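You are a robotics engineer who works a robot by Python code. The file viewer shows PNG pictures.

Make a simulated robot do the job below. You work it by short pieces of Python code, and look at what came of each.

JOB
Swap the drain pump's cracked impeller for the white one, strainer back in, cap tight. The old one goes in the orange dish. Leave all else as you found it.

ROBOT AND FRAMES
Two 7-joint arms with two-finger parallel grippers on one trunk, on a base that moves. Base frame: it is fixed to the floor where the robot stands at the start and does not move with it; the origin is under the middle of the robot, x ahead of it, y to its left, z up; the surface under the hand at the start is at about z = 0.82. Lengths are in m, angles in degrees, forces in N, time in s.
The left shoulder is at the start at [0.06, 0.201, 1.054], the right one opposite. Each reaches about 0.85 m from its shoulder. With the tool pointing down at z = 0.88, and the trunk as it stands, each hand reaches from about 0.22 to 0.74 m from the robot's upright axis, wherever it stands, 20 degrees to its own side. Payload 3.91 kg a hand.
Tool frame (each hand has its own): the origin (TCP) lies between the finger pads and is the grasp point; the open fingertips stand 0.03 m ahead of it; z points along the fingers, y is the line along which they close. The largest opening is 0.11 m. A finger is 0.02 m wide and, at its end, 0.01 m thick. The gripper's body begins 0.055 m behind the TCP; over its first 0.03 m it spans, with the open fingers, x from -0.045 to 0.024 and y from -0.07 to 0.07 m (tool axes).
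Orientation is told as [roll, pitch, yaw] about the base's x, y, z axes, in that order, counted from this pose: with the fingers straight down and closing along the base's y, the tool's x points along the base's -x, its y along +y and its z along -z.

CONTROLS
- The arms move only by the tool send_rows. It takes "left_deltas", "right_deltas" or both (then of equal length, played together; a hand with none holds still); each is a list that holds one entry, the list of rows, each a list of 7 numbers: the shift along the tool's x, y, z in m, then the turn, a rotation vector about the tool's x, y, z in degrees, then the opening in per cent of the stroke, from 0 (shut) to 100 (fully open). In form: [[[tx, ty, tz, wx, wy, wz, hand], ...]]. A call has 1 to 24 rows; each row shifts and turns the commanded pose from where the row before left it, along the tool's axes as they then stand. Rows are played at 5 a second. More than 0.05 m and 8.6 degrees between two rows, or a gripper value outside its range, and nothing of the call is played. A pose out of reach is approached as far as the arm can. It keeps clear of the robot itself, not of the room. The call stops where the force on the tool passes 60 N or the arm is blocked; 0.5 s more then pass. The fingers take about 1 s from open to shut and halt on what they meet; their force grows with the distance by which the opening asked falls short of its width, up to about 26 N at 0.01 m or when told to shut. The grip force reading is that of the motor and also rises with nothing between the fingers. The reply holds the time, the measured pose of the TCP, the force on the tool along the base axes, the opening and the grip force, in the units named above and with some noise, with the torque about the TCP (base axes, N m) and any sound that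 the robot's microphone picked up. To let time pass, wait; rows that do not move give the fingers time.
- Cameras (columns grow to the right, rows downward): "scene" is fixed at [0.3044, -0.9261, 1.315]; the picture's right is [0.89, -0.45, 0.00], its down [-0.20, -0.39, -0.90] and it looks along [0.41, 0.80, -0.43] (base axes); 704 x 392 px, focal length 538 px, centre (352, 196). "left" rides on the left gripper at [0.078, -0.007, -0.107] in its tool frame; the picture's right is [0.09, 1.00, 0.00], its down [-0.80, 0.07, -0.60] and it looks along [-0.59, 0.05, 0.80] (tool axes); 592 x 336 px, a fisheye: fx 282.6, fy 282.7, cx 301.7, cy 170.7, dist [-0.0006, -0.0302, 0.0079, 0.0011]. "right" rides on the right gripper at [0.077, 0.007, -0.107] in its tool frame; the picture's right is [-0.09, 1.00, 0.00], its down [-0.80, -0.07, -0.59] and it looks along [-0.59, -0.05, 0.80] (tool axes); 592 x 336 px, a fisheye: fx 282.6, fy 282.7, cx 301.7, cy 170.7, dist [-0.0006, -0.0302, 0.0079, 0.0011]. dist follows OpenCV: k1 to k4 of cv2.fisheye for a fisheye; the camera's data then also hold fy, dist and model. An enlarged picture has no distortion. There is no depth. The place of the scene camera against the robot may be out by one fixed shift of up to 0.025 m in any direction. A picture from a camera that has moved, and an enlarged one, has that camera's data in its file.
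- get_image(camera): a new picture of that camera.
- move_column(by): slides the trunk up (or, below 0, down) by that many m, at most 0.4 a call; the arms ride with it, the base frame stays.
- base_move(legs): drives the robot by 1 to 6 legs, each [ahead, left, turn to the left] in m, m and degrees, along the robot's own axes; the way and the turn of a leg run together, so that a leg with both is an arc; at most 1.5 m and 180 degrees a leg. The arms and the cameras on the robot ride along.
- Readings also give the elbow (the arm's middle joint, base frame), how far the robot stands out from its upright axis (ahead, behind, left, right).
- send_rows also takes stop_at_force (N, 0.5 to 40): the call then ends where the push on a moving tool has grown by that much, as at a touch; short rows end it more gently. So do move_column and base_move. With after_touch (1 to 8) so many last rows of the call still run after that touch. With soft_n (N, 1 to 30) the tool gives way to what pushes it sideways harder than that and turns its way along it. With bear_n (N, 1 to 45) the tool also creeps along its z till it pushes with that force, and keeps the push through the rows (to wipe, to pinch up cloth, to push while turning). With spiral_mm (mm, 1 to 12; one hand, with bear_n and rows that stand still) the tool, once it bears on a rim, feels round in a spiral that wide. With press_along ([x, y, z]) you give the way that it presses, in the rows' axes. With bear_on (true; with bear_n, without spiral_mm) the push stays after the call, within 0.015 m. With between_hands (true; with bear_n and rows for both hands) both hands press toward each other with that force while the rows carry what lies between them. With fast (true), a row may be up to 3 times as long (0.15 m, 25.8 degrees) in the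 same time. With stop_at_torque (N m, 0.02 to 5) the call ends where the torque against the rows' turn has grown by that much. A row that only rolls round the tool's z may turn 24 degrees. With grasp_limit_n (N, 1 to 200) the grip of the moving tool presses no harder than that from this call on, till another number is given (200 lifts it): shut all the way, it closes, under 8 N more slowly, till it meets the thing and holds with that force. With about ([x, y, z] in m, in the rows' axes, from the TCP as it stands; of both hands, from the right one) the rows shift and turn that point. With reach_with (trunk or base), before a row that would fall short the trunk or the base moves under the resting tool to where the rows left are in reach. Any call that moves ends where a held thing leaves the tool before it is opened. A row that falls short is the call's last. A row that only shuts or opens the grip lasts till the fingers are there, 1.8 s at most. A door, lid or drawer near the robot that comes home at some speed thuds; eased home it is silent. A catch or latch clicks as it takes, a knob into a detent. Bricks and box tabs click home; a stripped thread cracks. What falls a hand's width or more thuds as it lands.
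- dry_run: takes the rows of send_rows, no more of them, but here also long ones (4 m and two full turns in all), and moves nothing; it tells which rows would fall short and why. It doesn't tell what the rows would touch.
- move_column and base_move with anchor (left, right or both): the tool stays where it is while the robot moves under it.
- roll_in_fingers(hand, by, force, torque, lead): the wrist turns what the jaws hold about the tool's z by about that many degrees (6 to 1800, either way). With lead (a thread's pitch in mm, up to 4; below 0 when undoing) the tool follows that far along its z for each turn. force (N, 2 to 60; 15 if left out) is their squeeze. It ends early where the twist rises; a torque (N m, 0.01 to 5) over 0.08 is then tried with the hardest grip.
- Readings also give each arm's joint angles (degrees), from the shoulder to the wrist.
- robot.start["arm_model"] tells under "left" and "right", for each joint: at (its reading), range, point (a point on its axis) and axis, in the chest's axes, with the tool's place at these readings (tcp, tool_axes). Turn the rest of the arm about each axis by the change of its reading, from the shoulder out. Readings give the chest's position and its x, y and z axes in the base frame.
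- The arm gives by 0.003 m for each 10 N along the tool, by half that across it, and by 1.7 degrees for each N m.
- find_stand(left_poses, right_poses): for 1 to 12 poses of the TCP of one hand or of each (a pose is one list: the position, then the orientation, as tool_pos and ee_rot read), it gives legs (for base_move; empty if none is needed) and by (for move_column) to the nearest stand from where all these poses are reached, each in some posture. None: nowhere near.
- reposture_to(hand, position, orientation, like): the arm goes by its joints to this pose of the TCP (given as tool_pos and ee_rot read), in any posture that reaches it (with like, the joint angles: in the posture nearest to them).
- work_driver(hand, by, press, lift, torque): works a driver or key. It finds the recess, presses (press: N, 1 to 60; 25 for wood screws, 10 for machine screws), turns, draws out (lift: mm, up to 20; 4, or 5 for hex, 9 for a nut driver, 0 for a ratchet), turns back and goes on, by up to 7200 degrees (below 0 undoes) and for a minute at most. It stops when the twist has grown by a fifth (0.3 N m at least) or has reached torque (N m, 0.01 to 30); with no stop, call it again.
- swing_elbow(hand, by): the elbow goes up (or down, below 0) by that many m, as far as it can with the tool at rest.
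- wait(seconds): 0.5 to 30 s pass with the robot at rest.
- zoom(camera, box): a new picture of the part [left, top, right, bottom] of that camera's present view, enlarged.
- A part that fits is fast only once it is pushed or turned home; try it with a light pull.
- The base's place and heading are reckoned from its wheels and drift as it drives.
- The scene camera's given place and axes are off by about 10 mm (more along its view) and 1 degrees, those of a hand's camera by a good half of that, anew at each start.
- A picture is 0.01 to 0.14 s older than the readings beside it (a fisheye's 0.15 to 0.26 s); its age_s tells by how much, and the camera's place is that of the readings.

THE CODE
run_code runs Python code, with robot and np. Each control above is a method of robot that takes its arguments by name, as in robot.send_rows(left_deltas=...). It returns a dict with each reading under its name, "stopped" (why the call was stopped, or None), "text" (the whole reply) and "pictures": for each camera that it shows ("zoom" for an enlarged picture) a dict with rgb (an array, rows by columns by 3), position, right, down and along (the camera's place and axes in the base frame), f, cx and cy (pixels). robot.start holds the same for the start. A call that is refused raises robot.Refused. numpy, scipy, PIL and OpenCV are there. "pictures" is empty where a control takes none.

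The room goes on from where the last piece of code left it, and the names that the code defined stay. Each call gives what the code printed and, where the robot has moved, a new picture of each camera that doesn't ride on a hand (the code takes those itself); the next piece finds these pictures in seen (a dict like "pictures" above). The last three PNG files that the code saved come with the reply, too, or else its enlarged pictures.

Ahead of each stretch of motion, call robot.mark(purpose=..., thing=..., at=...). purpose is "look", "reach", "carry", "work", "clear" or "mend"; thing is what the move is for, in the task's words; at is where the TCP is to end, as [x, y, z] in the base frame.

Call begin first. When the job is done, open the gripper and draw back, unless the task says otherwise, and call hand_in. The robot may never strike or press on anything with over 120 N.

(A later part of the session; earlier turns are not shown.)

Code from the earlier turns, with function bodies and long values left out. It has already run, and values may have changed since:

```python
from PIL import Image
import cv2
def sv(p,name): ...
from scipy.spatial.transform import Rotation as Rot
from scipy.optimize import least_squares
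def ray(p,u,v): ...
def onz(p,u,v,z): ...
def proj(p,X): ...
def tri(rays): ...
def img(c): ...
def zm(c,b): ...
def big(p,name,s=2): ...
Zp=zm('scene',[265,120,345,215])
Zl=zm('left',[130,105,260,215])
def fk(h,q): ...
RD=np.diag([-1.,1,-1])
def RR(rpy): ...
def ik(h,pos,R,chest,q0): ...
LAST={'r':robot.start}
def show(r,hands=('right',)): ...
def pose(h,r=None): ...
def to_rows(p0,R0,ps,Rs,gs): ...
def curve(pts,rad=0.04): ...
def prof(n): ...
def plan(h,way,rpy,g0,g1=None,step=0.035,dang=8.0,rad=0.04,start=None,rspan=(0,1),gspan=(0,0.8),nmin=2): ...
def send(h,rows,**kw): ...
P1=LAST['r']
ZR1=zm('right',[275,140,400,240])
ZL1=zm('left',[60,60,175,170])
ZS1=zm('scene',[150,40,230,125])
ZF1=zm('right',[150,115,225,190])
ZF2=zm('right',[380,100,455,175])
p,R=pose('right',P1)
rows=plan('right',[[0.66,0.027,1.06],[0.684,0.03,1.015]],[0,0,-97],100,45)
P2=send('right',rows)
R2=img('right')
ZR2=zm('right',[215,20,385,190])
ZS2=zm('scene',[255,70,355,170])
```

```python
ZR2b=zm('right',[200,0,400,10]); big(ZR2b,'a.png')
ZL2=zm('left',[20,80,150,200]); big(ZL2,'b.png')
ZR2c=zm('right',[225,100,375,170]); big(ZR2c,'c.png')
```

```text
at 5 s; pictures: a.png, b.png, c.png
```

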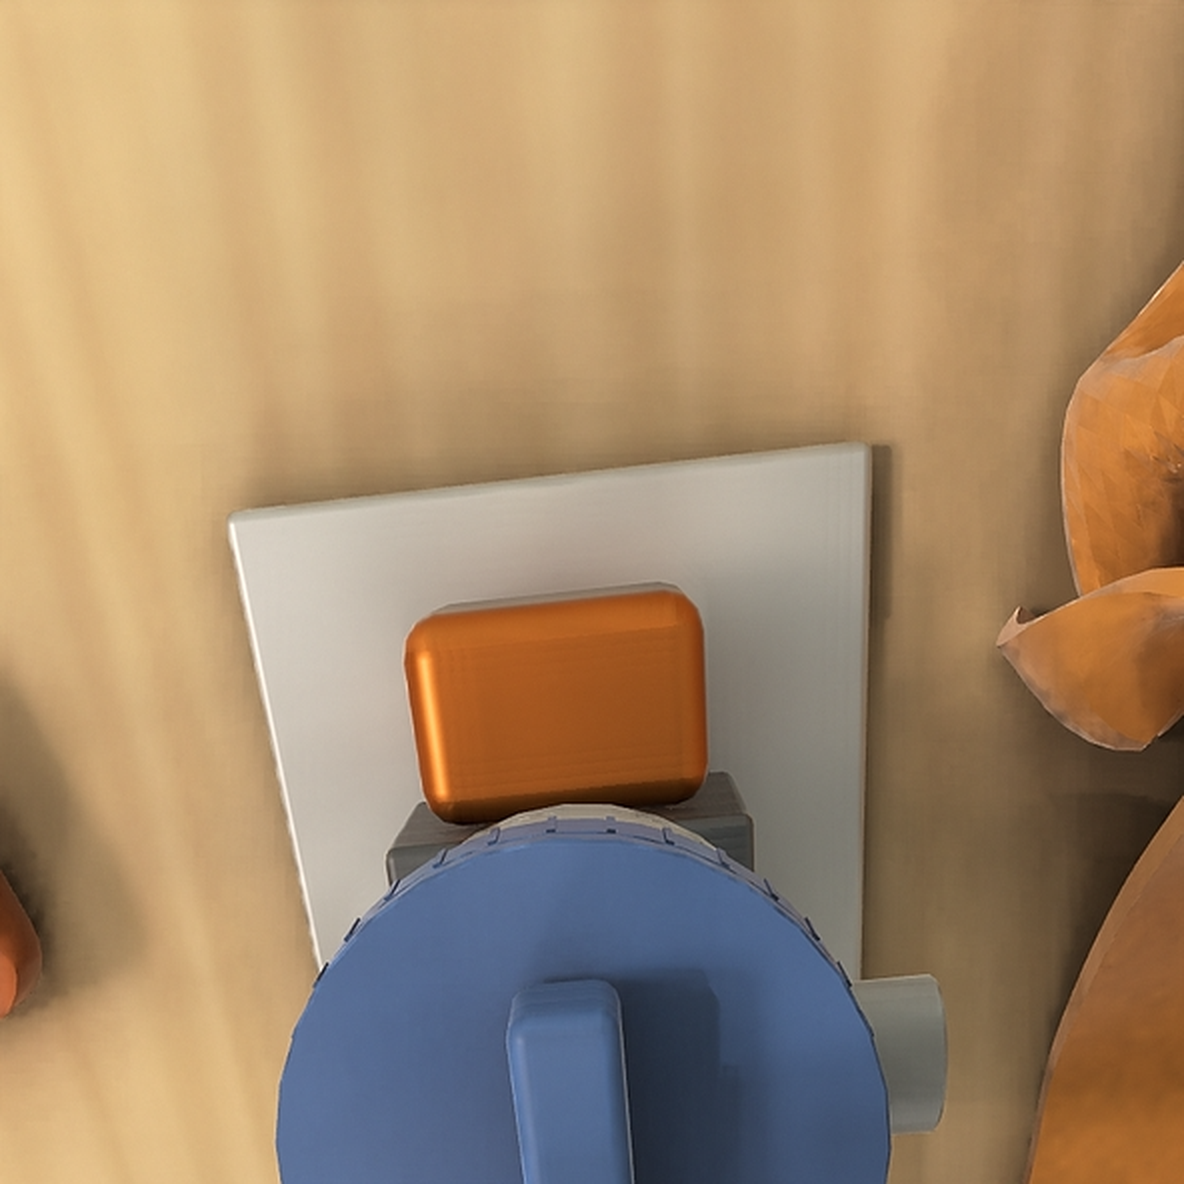

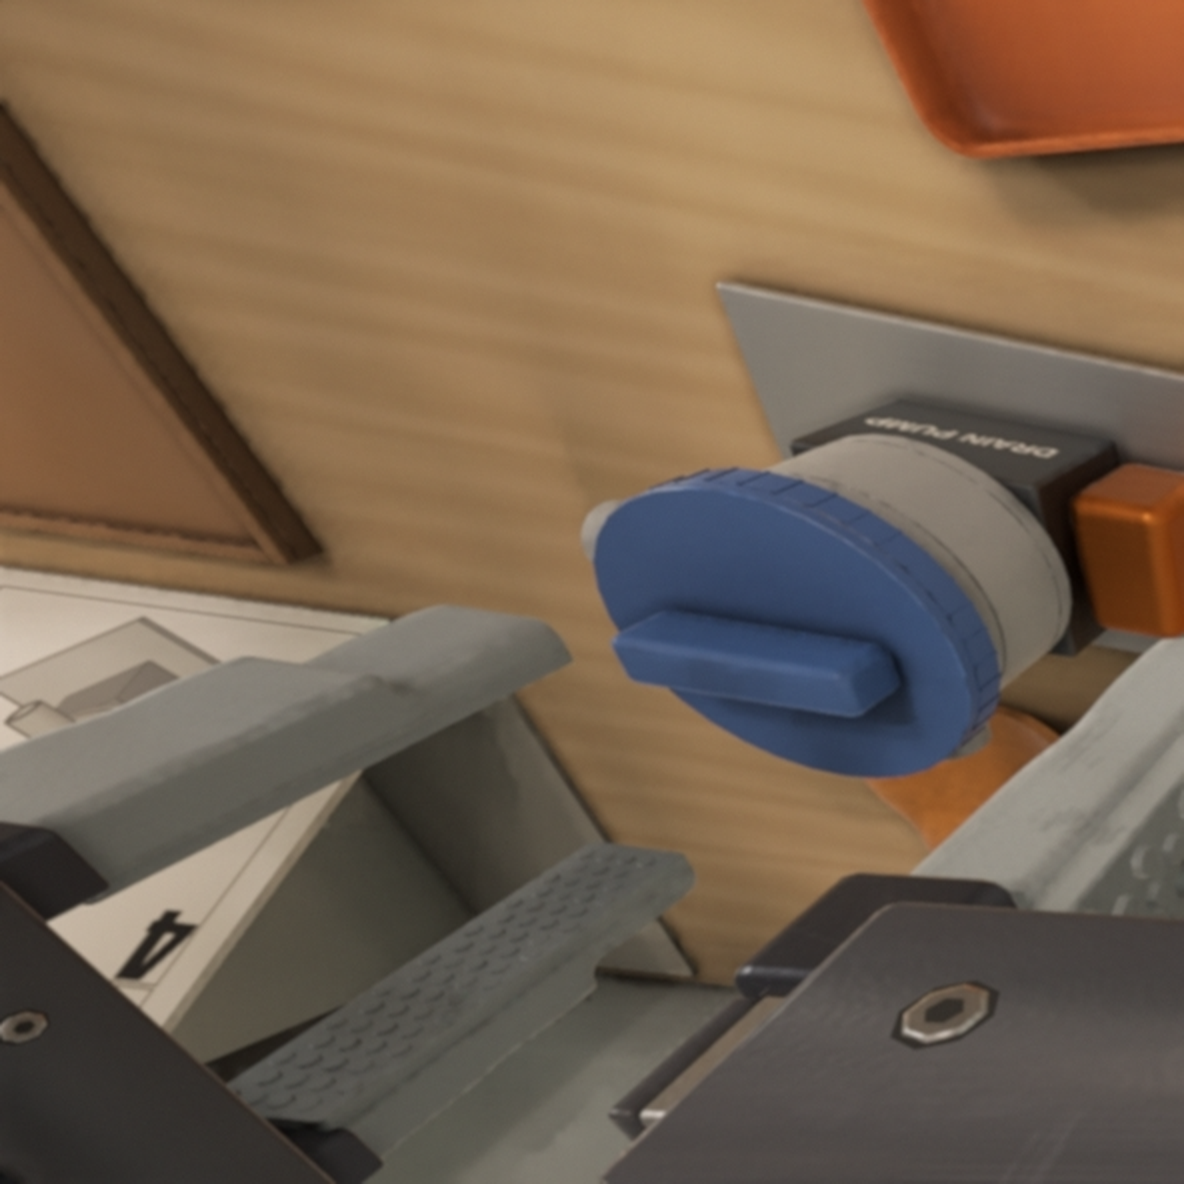

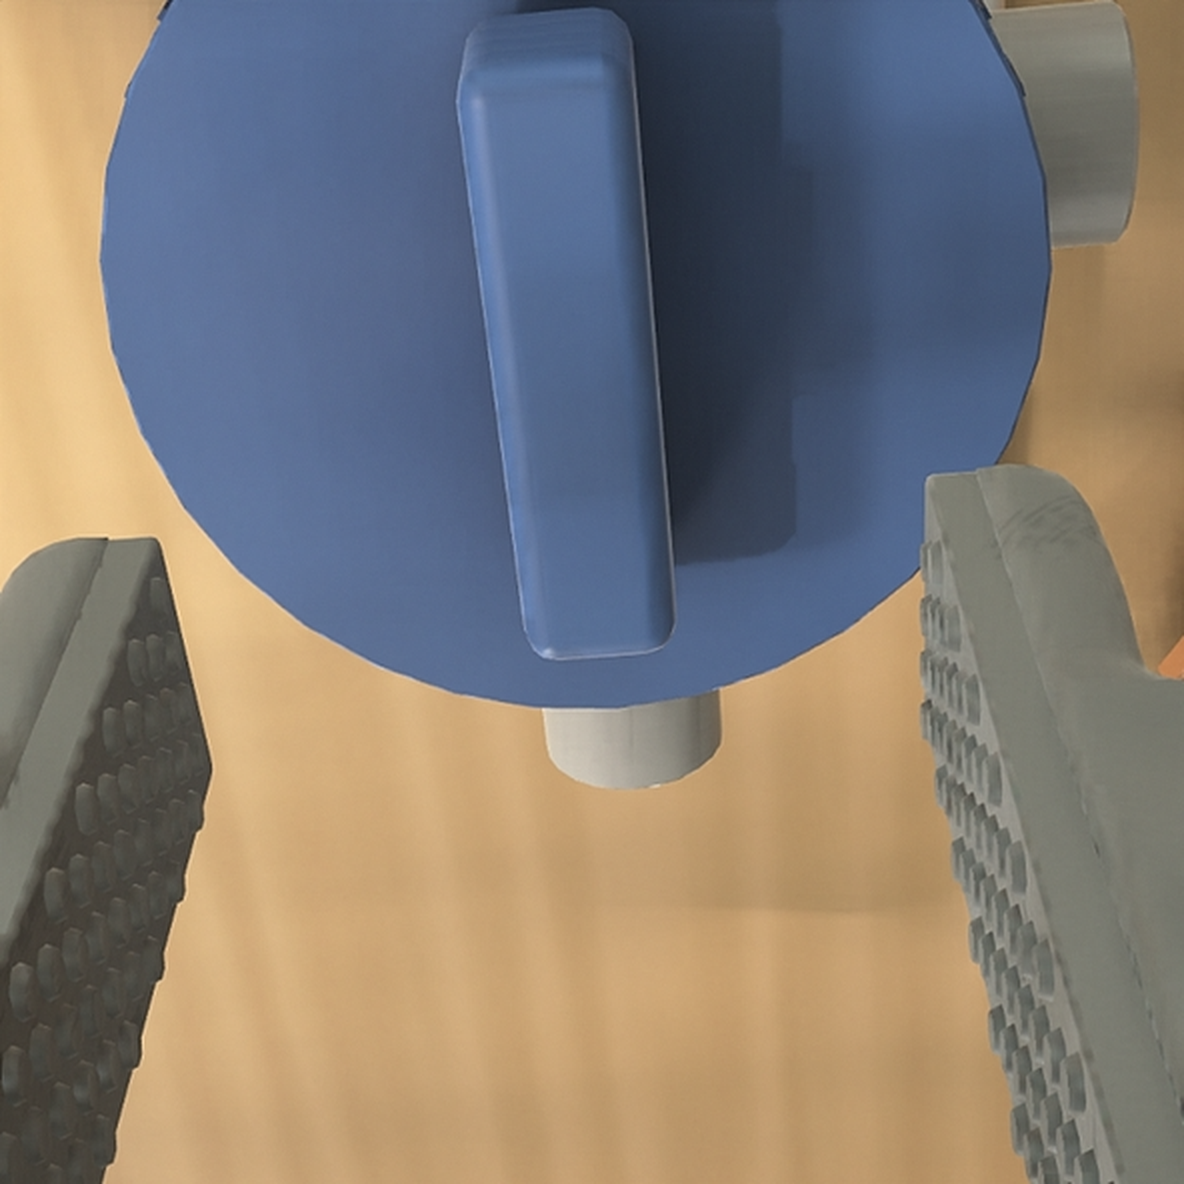

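```python
def corr(p,c,odo=None):
    A=np.c_[p['right'],p['down'],p['along']]; q=dict(p)
    pos=np.array(p['position'])+A@c[:3]; A=A@Rot.from_rotvec(c[3:6]).as_matrix()
    if odo is not None:
        Rz=Rot.from_rotvec(odo[3:6]).as_matrix(); pos=pos+odo[:3]; A=Rz@A
    q.update(position=pos,right=A[:,0],down=A[:,1],along=A[:,2]); return q
def bluecont(p):
    a=cv2.resize(p['rgb'],None,fx=4,fy=4,interpolation=cv2.INTER_CUBIC).astype(float)
    m=(cv2.GaussianBlur(a[...,2]-a[...,0],(0,0),1.5)>5).astype(np.uint8)
    cs,_=cv2.findContours(m,cv2.RETR_EXTERNAL,cv2.CHAIN_APPROX_NONE); c=max(cs,key=cv2.contourArea)[:,0,:]
    return (c+0.5)/4
c=bluecont(ZR2)*2; k=(c[:,1]>440)&~((c[:,0]>850)&(c[:,1]>720)); eR2=c[k][::60]/2
c=bluecont(ZL1)*2; k=((c[:,1]>680)&(c[:,1]<780)&(c[:,0]<300))|((c[:,1]>900)&(c[:,0]<660)); eL1=c[k][::50]/2
c=bluecont(ZS2)*2; k=(c[:,1]<560)&((c[:,0]<625)|(c[:,0]>725)); eS2=c[k][::30]/2
eS2=np.r_[eS2,np.array([[680,621],[600,615],[770,609]])/2]
eR1=np.array([[345,925],[420,867],[500,839],[600,827],[700,835],[780,860],[830,893]])/2
names=dict(cR=np.zeros(6),cL=np.zeros(6),cS=np.zeros(6),P=np.array([0.688,0.028,0.828,np.radians(-7)]),D=np.array([0.055,0.08,0.033,0.033,0.045,0.115,0.042]),F=np.array([0.01,0.03,0.001]),o0=np.zeros(6),o1=np.zeros(6))
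def pack(d): return np.concatenate(list(d.values()))
def unpack(x,names):
    o={};i=0
    for k,v in names.items(): o[k]=x[i:i+len(v)];i+=len(v)
    return o
def res1(v,verbose=False):
    P=v['P'];a,b,bx,by,bh,hc,rc=v['D'];fw,ft,fo=v['F']
    Rp=Rot.from_euler('z',P[3]).as_matrix(); W=lambda *l:P[:3]+Rp@np.array(l)
    def fin(st,sx,sy,h='right',out=0):
        p,R=pose(h,st); return p+R@np.array([sx*fw,sy*(st[h+'_opening']/2+fo+out),ft])
    out=[]
    def ob(p,X,uv,sig=2.0):
        e=(proj(p,X)[0]*2-np.array(uv)); out.extend(e/sig)
        if verbose: print(uv,e.round(1))
    def circ(p,pts,sig=0.0004):
        C=W(0,0,hc); e=np.array([np.linalg.norm(onz(p,u,w,C[2])-C)-rc for u,w in pts]); out.extend(e/sig)
        if verbose: print('circ',(e*1000).round(1))
    p=corr(ZR1,v['cR'],v['o1'])
    for X,uv in [(W(-a,-b,0),(85,303)),(W(-a,b,0),(1028,333)),(W(a,b,0),(908,794)),(W(a,-b,0),(86,775)),(W(-bx,-by,bh),(358,613)),(W(-bx,by,bh),(782,626)),(W(-bx,-by,0),(349,440)),(W(-bx,by,0),(739,450))]: ob(p,X,uv,3)
    circ(p,eR1,0.001)
    p=corr(ZL1,v['cL'])
    for X,uv in [(W(-a,-b,0),(352,301)),(W(-a,b,0),(1120,452)),(W(-bx,-by,bh),(457,528)),(W(-bx,by,bh),(808,590)),(W(-bx,-by,0),(615,464)),(W(-bx,by,0),(921,522))]: ob(p,X,uv,3)
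    circ(p,eL1,0.0007)
    p=corr(ZR2b,v['cR'])
    for X,uv in [(W(-a,b,0),(227,514)),(W(a,b,0),(871,442))]: ob(p,X,uv,2)
    p=corr(ZR2,v['cR'])
    for X,uv in [(W(-bx,by,bh),(334,207)),(W(bx,by,bh),(792,162)),(W(-bx,by,0),(374,144)),(W(bx,by,0),(760,104))]: ob(p,X,uv,3)
    circ(p,eR2)
    p=corr(Zp,v['cS'])
    for X,uv in [(W(-a,-b,0),(565,735)),(W(-a,b,0),(427,477)),(W(a,-b,0),(999,664)),(W(-bx,-by,bh),(613,461)),(W(-bx,-by,0),(619,631)),(W(bx,-by,0),(846,598)),(W(bx,-by,bh),(843,431))]: ob(p,X,uv,2.5)
    p=corr(ZS2,v['cS']); circ(p,eS2,0.001)
    for X,uv in [(fin(P2,-1,-1),(579,386)),(fin(P2,-1,1),(782,364)),(fin(P2,1,1),(763,344))]: ob(p,X,uv,1.5)
    p=corr(ZS1,v['cS'])
    for X,uv in [(fin(P1,1,1),(577,541)),(fin(P1,1,1,'left'),(942,214)),(fin(P1,-1,1,'left'),(1023,208))]: ob(p,X,uv,4)
    p=corr(ZL2,v['cL'])
    for X,uv in [(fin(P2,1,-1),(573,660)),(fin(P2,1,1),(684,853)),(fin(P2,-1,1),(592,841))]: ob(p,X,uv,4)
    p=corr(ZF1,v['cR'])
    for X,uv in [(fin(P1,1,-1),(724,338)),(fin(P1,-1,-1),(868,728))]: ob(p,X,uv,5)
    p=corr(ZF2,v['cR'])
    for X,uv in [(fin(P1,1,1),(255,348)),(fin(P1,-1,1),(199,760))]: ob(p,X,uv,5)
    p=corr(ZR2c,v['cR'])
    for X,uv in [(fin(P2,1,-1),(159,537)),(fin(P2,-1,-1),(213,772)),(fin(P2,1,1),(926,475))]: ob(p,X,uv,4)
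    p=corr(Zl,v['cL'],v['o0'])
    for X,uv in [(W(-a,-b,0),(142,294)),(W(-a,b,0),(1028,447)),(W(a,b,0),(995,870))]: ob(p,X,uv,3)
    out.extend(v['cR']/np.r_[[0.005]*3,[0.01]*3]);out.extend(v['cL']/np.r_[[0.005]*3,[0.01]*3]);out.extend(v['cS']/np.r_[[0.02]*3,[0.02]*3])
    out.extend(v['o0']/np.r_[0.004,0.004,0.001,0.002,0.002,0.005]);out.extend(v['o1']/np.r_[[0.0007]*3,[0.002]*3])
    out.extend((v['F']-[0.01,0.03,0.0007])/[0.0005,0.0005,0.0007])
    return np.array(out)
s=least_squares(lambda x:res1(unpack(x,names)),pack(names),x_scale=0.001); V=unpack(s.x,names); res1(V,True)
sd=unpack(np.sqrt(np.diag(np.linalg.inv(s.jac.T@s.jac))),names)
for k in V: print(k,V[k],'+-',sd[k])
print(np.degrees(V['P'][3]),s.cost)
for Z,st in [(ZR1,P1),(ZF1,P1),(ZF2,P1),(ZR2,P2),(ZR2b,P2),(ZR2c,P2)]:
    p,R=pose('right',st); print(R.T@(Z['position']-p),R.T@Z['along'])
```

```text
(85, 303) [-1.   4.1]
(1028, 333) [1.5 1.2]
(908, 794) [-0.6  1.7]
(86, 775) [-0.1  0.2]
(358, 613) [2.3 0.6]
(782, 626) [-0.8 -1.3]
(349, 440) [ 1.4 -5.2]
(739, 450) [-4.  -4.5]
circ [0.6 1.1 0.6 0.  0.1 0.4 0.4]
(352, 301) [-1.7 -0.2]
(1120, 452) [-2.3  1.6]
(457, 528) [-2.6 -1.2]
(808, 590) [-2.5  1.3]
(615, 464) [ 1.5 -1.2]
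(921, 522) [ 3.7 -0.3]
circ [ 0.5  0.3  0.2  0.1 -0.1 -0.  -0.1 -0.  -0.1  0.1 -0.   0.2 -0.   0.1
  0.   0.1  0.1  0.1]
(227, 514) [-2.7  0.8]
(871, 442) [-0.1 -0.9]
(334, 207) [ 1.8 -2.5]
(792, 162) [-3.7 -3. ]
(374, 144) [0.7 1.3]
(760, 104) [0.5 1.8]
circ [-0.1 -0.1  0.  -0.1  0.1 -0.1 -0.   0.1 -0.   0.  -0.   0.  -0.1 -0.1
  0.  -0.1 -0.  -0.1 -0.1 -0.1 -0.1  0.1  0.1  0.2  0.1  0.2 -0.1 -0.1
 -0.2 -0.1 -0.1 -0.  -0.2 -0.1 -0.2 -0.2 -0.1 -0.   0.1 -0.1]
(565, 735) [-1.6 -5.9]
(427, 477) [ 2.1 -1. ]
(999, 664) [-2.8 -0.8]
(613, 461) [-1.7  0.7]
(619, 631) [1.1 3.9]
(846, 598) [-0.5  3.9]
(843, 431) [-2.1 -0.2]
circ [ 0.3  0.5  0.4  0.8  0.5  0.5  0.5  0.7 -0.3 -0.2 -0.1 -0.1 -0.1  0.2
 -0.1  0.1  0.9  0.6  0. ]
(579, 386) [-0.2 -1.2]
(782, 364) [1.1 0. ]
(763, 344) [-0.2 -1.3]
(577, 541) [0.6 6.3]
(942, 214) [-0.4 -2.9]
(1023, 208) [-5.7 -3.6]
(573, 660) [1.5 1. ]
(684, 853) [0.4 1.8]
(592, 841) [-0.2  1.1]
(724, 338) [ 9.6 -2.5]
(868, 728) [ 6.4 -3.7]
(255, 348) [-2.1  6.8]
(199, 760) [-2.1  3.2]
(159, 537) [-9.5 -2.5]
(213, 772) [-6.5  0.1]
(926, 475) [ 3.6 -4.3]
(142, 294) [ 0.  -0.3]
(1028, 447) [1.3 0. ]
(995, 870) [-1.3  0.8]
cR [ 0.0044 -0.0014  0.0055  0.0037  0.0005 -0.0005] +- [0.0004 0.0004 0.0007 0.0022 0.0022 0.0015]
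cL [ 0.0011  0.0062  0.0101  0.0027 -0.0006  0.0052] +- [0.0017 0.0017 0.0014 0.0036 0.0044 0.0036]
cS [ 0.022   0.0099 -0.0012 -0.0006 -0.0116 -0.0057] +- [0.0028 0.0024 0.003  0.0022 0.0026 0.0015]
P [ 0.6869  0.0324  0.8269 -0.1211] +- [0.0002 0.0002 0.0007 0.0023]
D [0.0541 0.0792 0.0291 0.0333 0.0469 0.1049 0.0423] +- [0.0002 0.0003 0.0002 0.0002 0.0004 0.0004 0.0001]
F [0.0097 0.0299 0.0008] +- [0.0001 0.0005 0.0002]
o0 [ 0.0024  0.0019  0.0002  0.0001 -0.0005 -0.0014] +- [0.0013 0.0013 0.0009 0.0019 0.0019 0.0037]
o1 [ 0.0005  0.0001  0.0005 -0.0006 -0.0014  0.0004] +- [0.0006 0.0006 0.0006 0.0016 0.0016 0.0016]
-6.937811584248257 44.04313137390209
[ 0.0777  0.006  -0.108 ] [-0.5927 -0.0515  0.8038]
[ 0.0777  0.006  -0.108 ] [-0.5927 -0.0515  0.8038]
[ 0.0777  0.006  -0.108 ] [-0.5927 -0.0515  0.8038]
[ 0.0762  0.006  -0.1057] [-0.5921 -0.0521  0.8041]
[ 0.0762  0.006  -0.1057] [-0.5921 -0.0521  0.8041]
[ 0.0762  0.006  -0.1057] [-0.5921 -0.0521  0.8041]
at 5 s; pictures: none, as the robot has not moved
```

```python
for i in range(4):
    r=robot.get_image(camera='right'); print(r.get('right_tool_pos'),r.get('right_ee_rot'),r.get('right_opening'),r['pictures']['right']['position'],r.get('right_contact_force'),r.get('left_tool_pos'))
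print(r['text']); print(ZR2['position'])
```

```text
None None None [0.7004 0.1058 1.1214] None None
None None None [0.7004 0.1058 1.1214] None None
None None None [0.7004 0.1058 1.1214] None None
None None None [0.7004 0.1058 1.1214] None None
taken
[0.7004 0.1058 1.1214]
at 5 s; pictures: none, as the robot has not moved
```

```python
al=np.radians(36.5)
def camtool(h):
    sg=1 if h=='right' else -1
    Rz=Rot.from_euler('z',5*sg,degrees=True).as_matrix()
    return np.array([0.0774,0.0068*sg,-0.107]),Rz@np.array([[0,1,0],[-np.cos(al),0,-np.sin(al)],[-np.sin(al),0,np.cos(al)]]).T
def toolfrom(p,h='right'):
    t,A=camtool(h); Ac=np.c_[p['right'],p['down'],p['along']]; R=Rot.from_matrix(Ac@A.T).as_matrix()
    return np.array(p['position'])-R@t,Rot.from_matrix(R@RD).as_euler('xyz',degrees=True)
def fix(st,p,h='right'):
    st=dict(st); a,b=toolfrom(p,h); print(h,'read',st[h+'_tool_pos'],st[h+'_ee_rot'],'cam',a,b.round(2)); st[h+'_tool_pos']=a;st[h+'_ee_rot']=b; return st
P1=fix(fix(P1,ZR1),ZL1,'left');P2=fix(fix(P2,ZR2),ZL2,'left')
s=least_squares(lambda x:res1(unpack(x,names)),pack(names),x_scale=0.001); V=unpack(s.x,names)
sd=unpack(np.sqrt(np.diag(np.linalg.inv(s.jac.T@s.jac))),names)
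for k in V: print(k,V[k],'+-',sd[k])
print(np.degrees(V['P'][3]),s.cost)
pS=corr(ZS2,V['cS']);pR=corr(ZR2,V['cR'])
print('bar top corners',tri([ray(pS,682/2,537/2),ray(pR,541/2,887/2)]),tri([ray(pS,734/2,533/2),ray(pR,661/2,879/2)]))
print([onz(pR,u/2,v/2,0.944) for u,v in [(485,440),(538,860),(660,850),(630,425)]])
```

```text
right read [0.4654, -0.0029, 1.0726] [0.1, 0.1, -0.2] cam [ 0.4651 -0.0036  1.0736] [ 0.01  0.1  -0.04]
left read [0.6058, 0.2904, 1.07] [0.1, 0.2, -0.1] cam [0.6049 0.2882 1.0696] [-0.02  0.24 -0.11]
right read [0.6851, 0.0307, 1.0158] [0.0, -0.1, -97.0] cam [0.6842 0.0297 1.0145] [  0.08  -0.08 -97.13]
left read [0.6053, 0.2905, 1.0704] [0.1, 0.1, -0.1] cam [0.6047 0.2895 1.069 ] [ 0.04  0.14 -0.07]
cR [ 0.0037 -0.0015  0.0052  0.0015  0.0005 -0.0022] +- [0.0004 0.0004 0.0007 0.0022 0.0022 0.0015]
cL [ 0.0017  0.0046  0.0096  0.0024 -0.0015  0.0043] +- [0.0017 0.0017 0.0014 0.0036 0.0044 0.0036]
cS [ 0.0225  0.0118 -0.0026 -0.0006 -0.0126 -0.0035] +- [0.0028 0.0024 0.003  0.0022 0.0026 0.0015]
P [ 0.6859  0.0317  0.8257 -0.1199] +- [0.0002 0.0002 0.0007 0.0023]
D [0.0543 0.0795 0.0292 0.0335 0.0469 0.105  0.0426] +- [0.0002 0.0003 0.0002 0.0002 0.0004 0.0004 0.0001]
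F [0.0098 0.0299 0.0008] +- [0.0001 0.0005 0.0002]
o0 [ 0.0021  0.0016  0.0003  0.     -0.0006 -0.0012] +- [0.0013 0.0013 0.0009 0.0019 0.0019 0.0037]
o1 [-0.0005  0.     -0.0001 -0.0004  0.0015  0.0003] +- [0.0006 0.0006 0.0006 0.0016 0.0016 0.0016]
-6.869076178980574 28.03932322690422
bar top corners (array([0.6758, 0.006 , 0.9473]), [0.0001786267604971245, 0.00017862676049721645]) (array([0.6893, 0.004 , 0.9469]), [1.3350655588914568e-06, 1.335065559177852e-06])
[array([0.6815, 0.0553, 0.944 ]), array([0.6756, 0.0078, 0.944 ]), array([0.6896, 0.0061, 0.944 ]), array([0.6958, 0.0537, 0.944 ])]
at 5 s; pictures: none, as the robot has not moved
```

```python
cR,cL,cS=V['cR'],V['cL'],V['cS']; PC=V['P'][:2].copy(); ZT=0.8217
def cur(h='right'):
    a,b=toolfrom(img(h),h); return np.r_[a,b]
robot.mark(purpose='reach',thing="drain pump's cap",at=[PC[0],PC[1],0.963])
rows=plan('right',[[PC[0],PC[1],0.963]],[0,0,-96.9],45,28,step=0.02,start=cur())
r=send('right',rows); print(cur())
Z3=zm('right',[200,60,400,260]); big(Z3,'a.png'); ZS3=zm('scene',[265,110,345,215]); big(ZS3,'b.png')
def overlay(p,curves,name,s=2):
    a=cv2.resize(p['rgb'],None,fx=s,fy=s,interpolation=cv2.INTER_CUBIC).copy()
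    for X in curves:
        for u,v in proj(p,X)*s: cv2.circle(a,(int(round(u-0.5)),int(round(v-0.5))),1,(255,0,0),-1)
    Image.fromarray(a).save(name)
def ring(c,z,r,n=72):
    t=np.linspace(0,2*np.pi,n,endpoint=False); return np.c_[c[0]+r*np.cos(t),c[1]+r*np.sin(t),np.full(n,z)]
overlay(corr(Z3,cR),[ring(PC,0.9307,0.0426)],'a.png')
```

```text
t=6.8 stopped=None
 right: pos [0.683, 0.032, 0.9632] rot [0.0, -0.1, -96.7] F [0.5, 0.1, 0.0] T [-0.01, -0.02, -0.01] open 0.0311 grip 0.0 q [-25.8, 53.5, -15.6, 64.4, -7.4, 68.8, 115.2] {"right joints allow a turn about the tool's z of": [80.0, -310.0]}
[  0.6832   0.0304   0.9629  -0.1505  -0.0519 -96.6288]
at 7 s; pictures: scene, b.png, a.png
```

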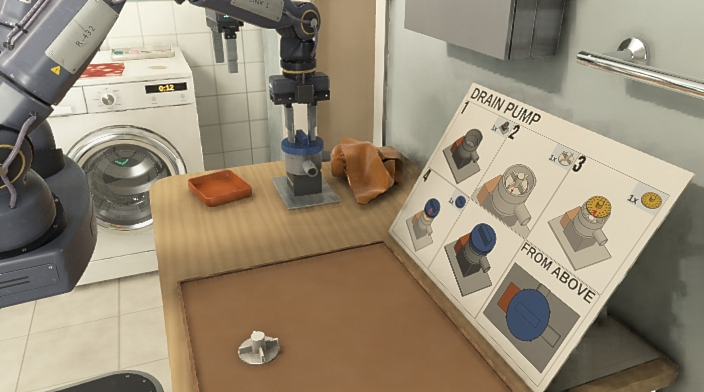

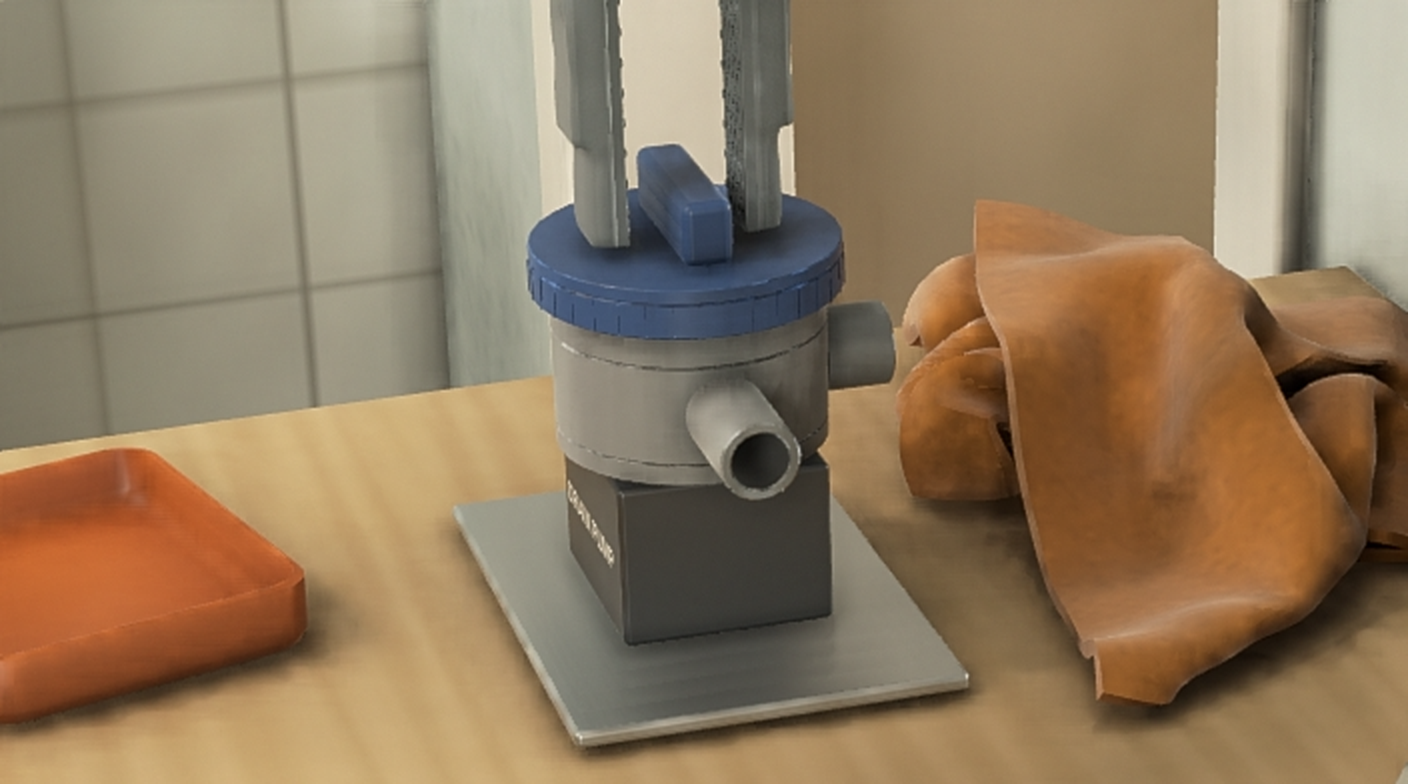

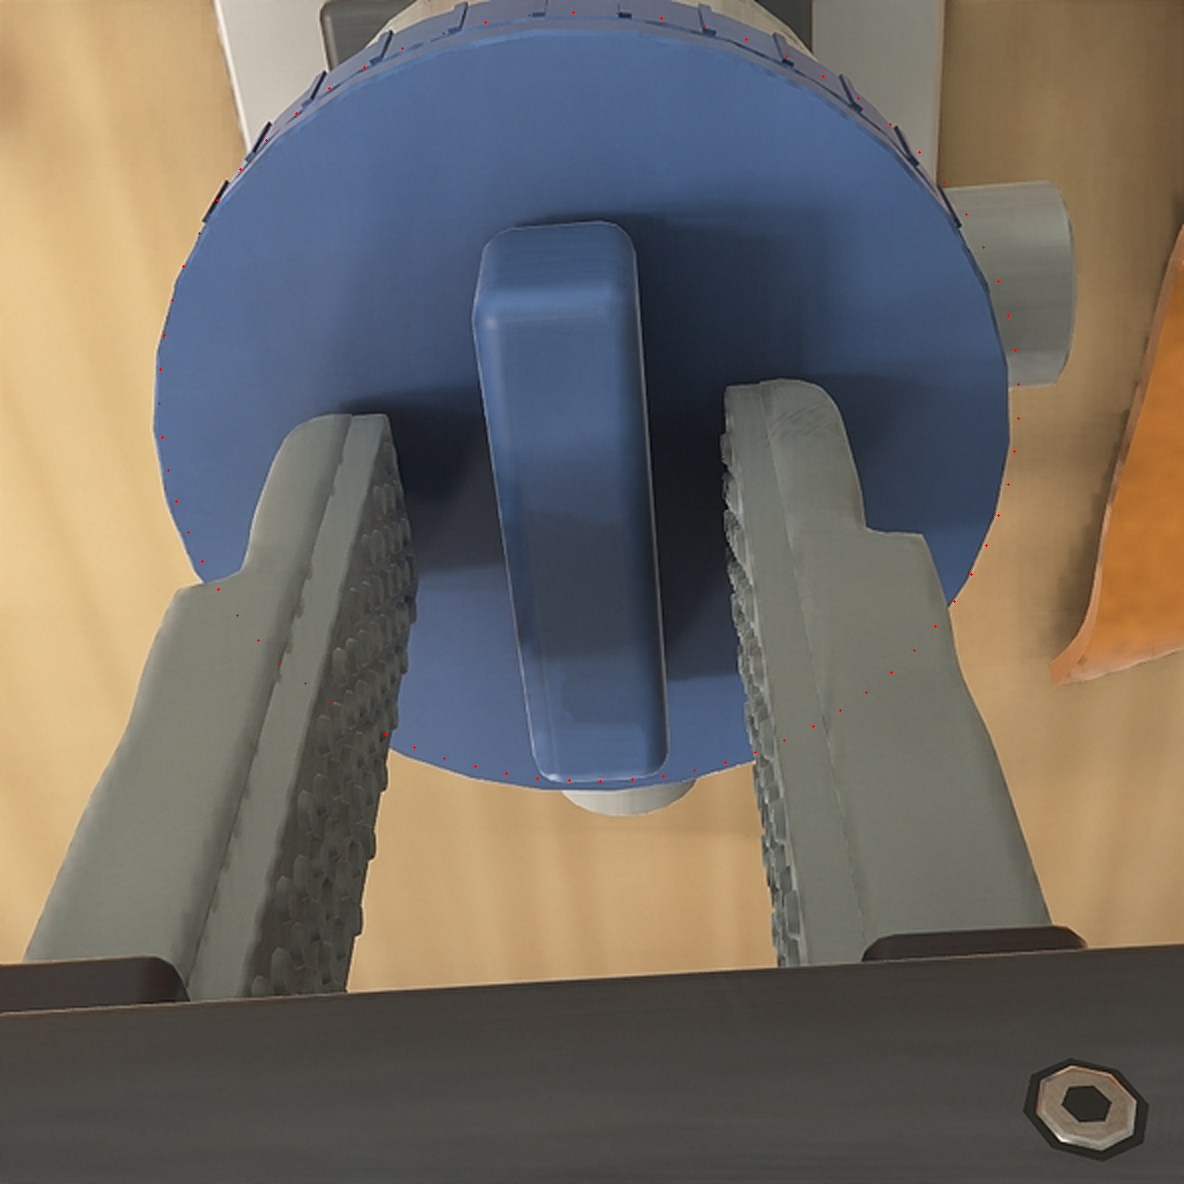

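```python
def intool(p,h='right'):
    q=dict(p); t,A=camtool(h); q.update(position=t,right=A[:,0],down=A[:,1],along=A[:,2]); return corr(q,cR if h=='right' else cL)
def fitcirc(p,pts,x0,r=None,z=None):
    def f(x):
        zz=x[2] if z is None else z; rr=x[3] if r is None else r
        return np.r_[[np.linalg.norm(onz(p,u,v,zz)[:2]-x[:2])-rr for u,v in pts],1e-6*(x[2]-zz),1e-6*(x[3]-rr)]*1000
    s=least_squares(f,x0,loss='soft_l1',f_scale=0.2,x_scale=0.001); x=s.x.copy()
    if z is not None:x[2]=z
    if r is not None:x[3]=r
    return x,np.std(s.fun).round(3)
c=bluecont(Z3)*2; k=((c[:,1]>260)&(c[:,1]<570)&((c[:,0]<200)|(c[:,0]>960)))|((c[:,1]>760)&(c[:,0]>420)&(c[:,0]<740)); e=c[k][::15]/2
print(fitcirc(intool(Z3),e,[0,0,0.032,0.0426],r=0.0426))
print(fitcirc(intool(ZR2),eR2,[0,0,0.082,0.0426],r=0.0426))
pt=intool(Z3);print([onz(pt,u/2,v/2,0.018) for u,v in [(473,320),(533,750),(667,745),(638,310)]])
```

```text
(array([0.0003, 0.0017, 0.0322, 0.0426]), np.float64(0.143))
(array([0.0023, 0.0013, 0.0839, 0.0426]), np.float64(0.091))
[array([ 0.0237, -0.0052,  0.018 ]), array([-0.0238, -0.0054,  0.018 ]), array([-0.0243,  0.0084,  0.018 ]), array([0.0234, 0.0088, 0.018 ])]
at 7 s; pictures: none, as the robot has not moved
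```

```python
Z=lambda g:[0,0,0,0,0,0,g]
r=send('right',[[0.0003,0.0017,0.0003,0,0,0.1,22],Z(0),Z(0),Z(0)]); print(r['text']); print(cur())
Z4=zm('right',[200,60,400,260]); big(Z4,'a.png'); ZS4=zm('scene',[265,110,345,215]); big(ZS4,'b.png')
```

```text
t=8.1 stopped=None
 right: pos [0.6854, 0.0321, 0.9642] rot [0.0, -0.1, -96.7] F [1.8, 0.7, 0.5] T [-0.01, -0.04, -0.04] open 0.0129 grip 26.1 q [-25.8, 53.7, -15.6, 63.9, -7.3, 69.0, 115.2] {'left_mean force': [0.1, -0.25, -0.09], 'right_mean force': [1.5, 0.23, -0.04], "right joints allow a turn about the tool's z of": [80.0, -310.0]}
clock: 8.1
left_tool_pos: [0.6054, 0.2904, 1.0704]
left_ee_rot: [0.1, 0.1, -0.1]
left_contact_force: [-0.3, 0.2, -0.5]
left_mean force: [0.1, -0.25, -0.09]
left_wrist_torque: [0.02, 0.01, -0.01]
left_opening: 0.1099
left_gripper_force: 0.1
left_joint angles: [-11.9, 27.0, -1.3, 81.0, -19.7, 76.7, 16.1]
left_elbow: [0.3104, 0.3724, 1.3497]
right_tool_pos: [0.6854, 0.0321, 0.9642]
right_ee_rot: [0.0, -0.1, -96.7]
right_contact_force: [1.8, 0.7, 0.5]
right_mean force: [1.5, 0.23, -0.04]
right_wrist_torque: [-0.01, -0.04, -0.04]
right_opening: 0.0129
right_gripper_force: 26.1
right_joint angles: [-25.8, 53.7, -15.6, 63.9, -7.3, 69.0, 115.2]
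right_elbow: [0.4046, -0.0607, 1.2813]
right joints allow a turn about the tool's z of: [80.0, -310.0]
trunk travel left (down, up): [-0.498, 0.092]
robot x, y, heading: [0.1013, 0.0962, -0.2]
stands out: [0.643, 0.287, 0.343, 0.294]
chest position: [0.1036, 0.0989, 1.0524]
chest axes: [[1.0, -0.0014, -0.0026], [0.0014, 1.0, -0.0004], [0.0026, 0.0004, 1.0]]
[  0.685    0.0322   0.9638   0.0595  -0.0514 -96.6433]
at 8 s; pictures: scene, a.png, b.png
```

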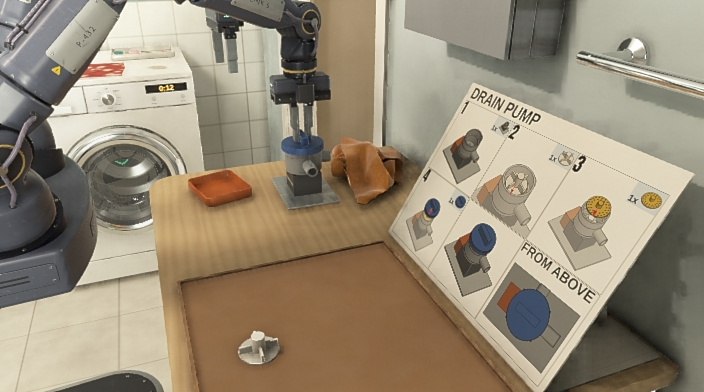

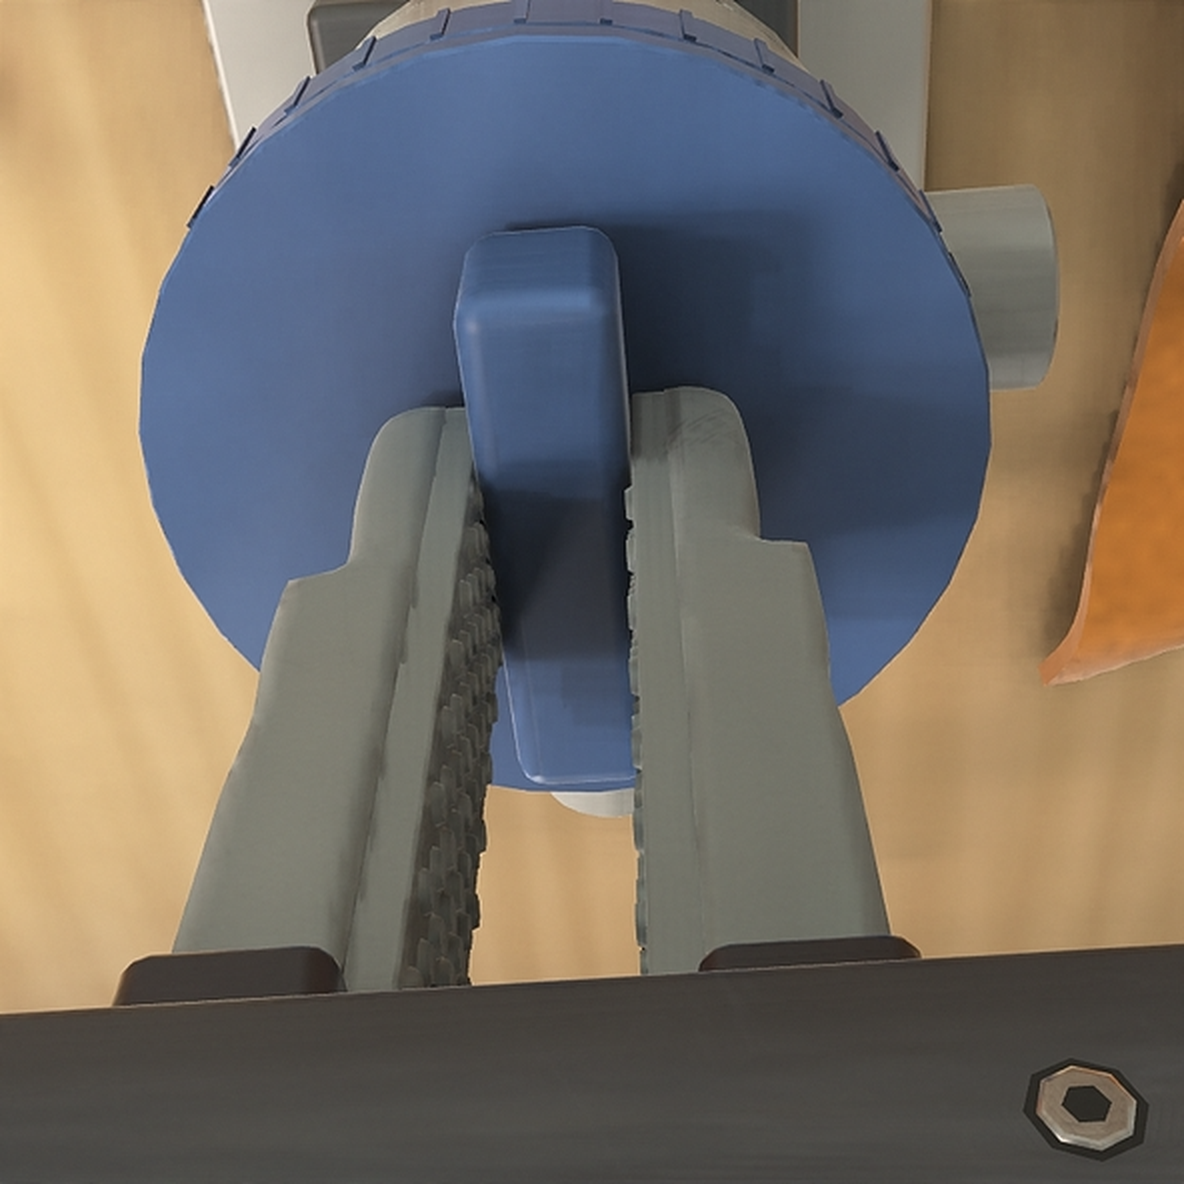

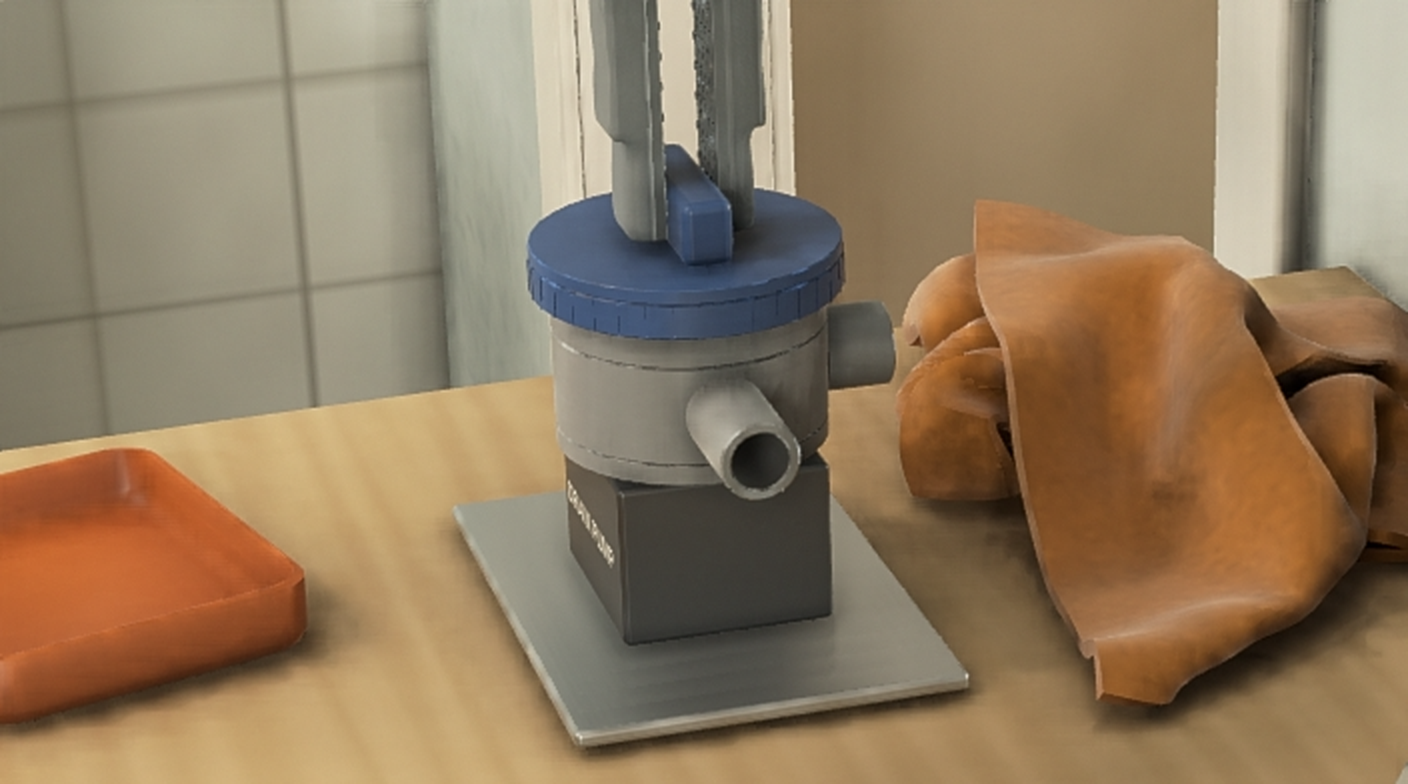

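```python
robot.mark(purpose='work',thing="drain pump's cap",at=[0.6853,0.0319,0.966])
r=send('right',[[0,0,-0.00003,0,0,-3,0]]*4,stop_at_torque=1.2); print(cur())
Z5=zm('right',[200,60,400,260]); big(Z5,'a.png'); ZS5=zm('scene',[265,110,345,215]); big(ZS5,'b.png')
```

```text
t=9.2 stopped=None
 right: pos [0.6853, 0.0321, 0.9643] rot [0.1, -0.2, -85.3] F [1.2, 1.0, 0.8] T [0.01, -0.04, -0.26] open 0.0129 grip 26.1 q [-24.7, 53.4, -13.3, 64.0, -9.3, 69.2, 105.0] {"right joints allow a turn about the tool's z of": [100.0, -300.0]}
[  0.6853   0.0324   0.964    0.0536  -0.1504 -85.2873]
at 9 s; pictures: scene, a.png, b.png
```

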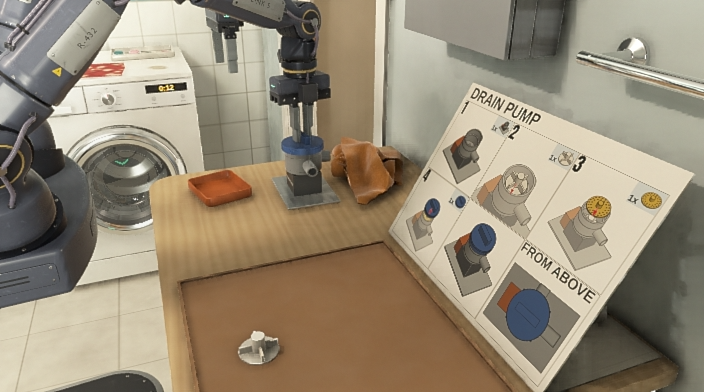

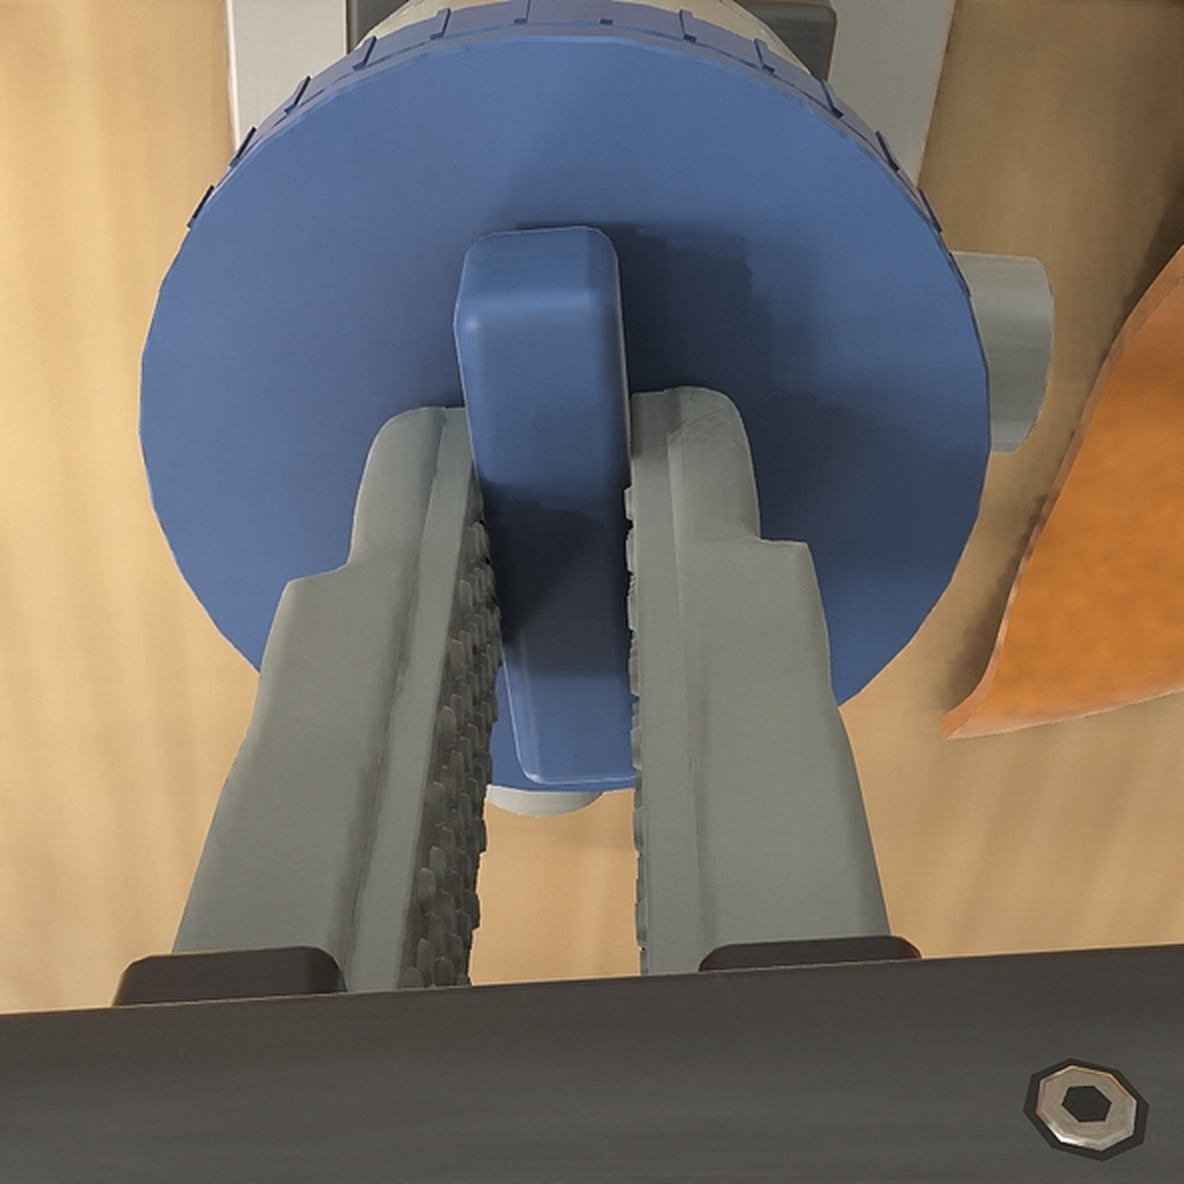

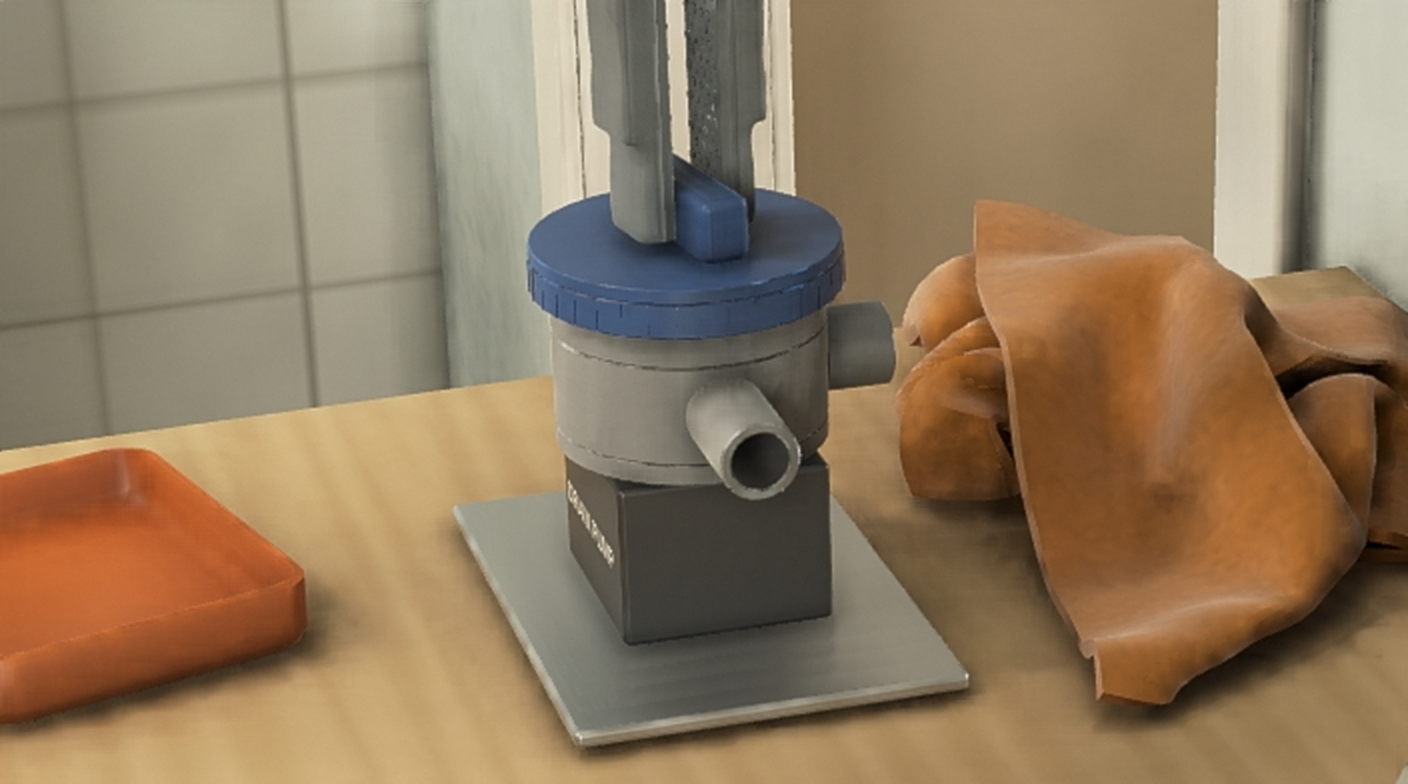

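```python
def turn(deg,lead,n,g=0,dz=0): return [[0,0,lead*deg/360/n+dz/n,0,0,deg/n,g]]*n
r=send('right',turn(-90,0.004,6),stop_at_torque=0.8); print(cur())
Z5=zm('right',[200,60,400,260]); big(Z5,'a.png'); ZS5=zm('scene',[265,110,345,215]); big(ZS5,'b.png')
```

```text
t=10.8 stopped=None
 right: pos [0.6835, 0.0319, 0.965] rot [0.0, -0.1, 5.2] F [-0.3, -1.5, -3.0] T [0.05, -0.02, -0.04] open 0.0129 grip 26.0 q [-14.8, 52.7, 6.0, 64.2, -25.2, 71.6, 23.1] {"right joints allow a turn about the tool's z of": [190.0, -210.0]}
[ 0.6847  0.0325  0.9651 -0.1194 -0.1288  5.3053]
at 11 s; pictures: scene, a.png, b.png
```

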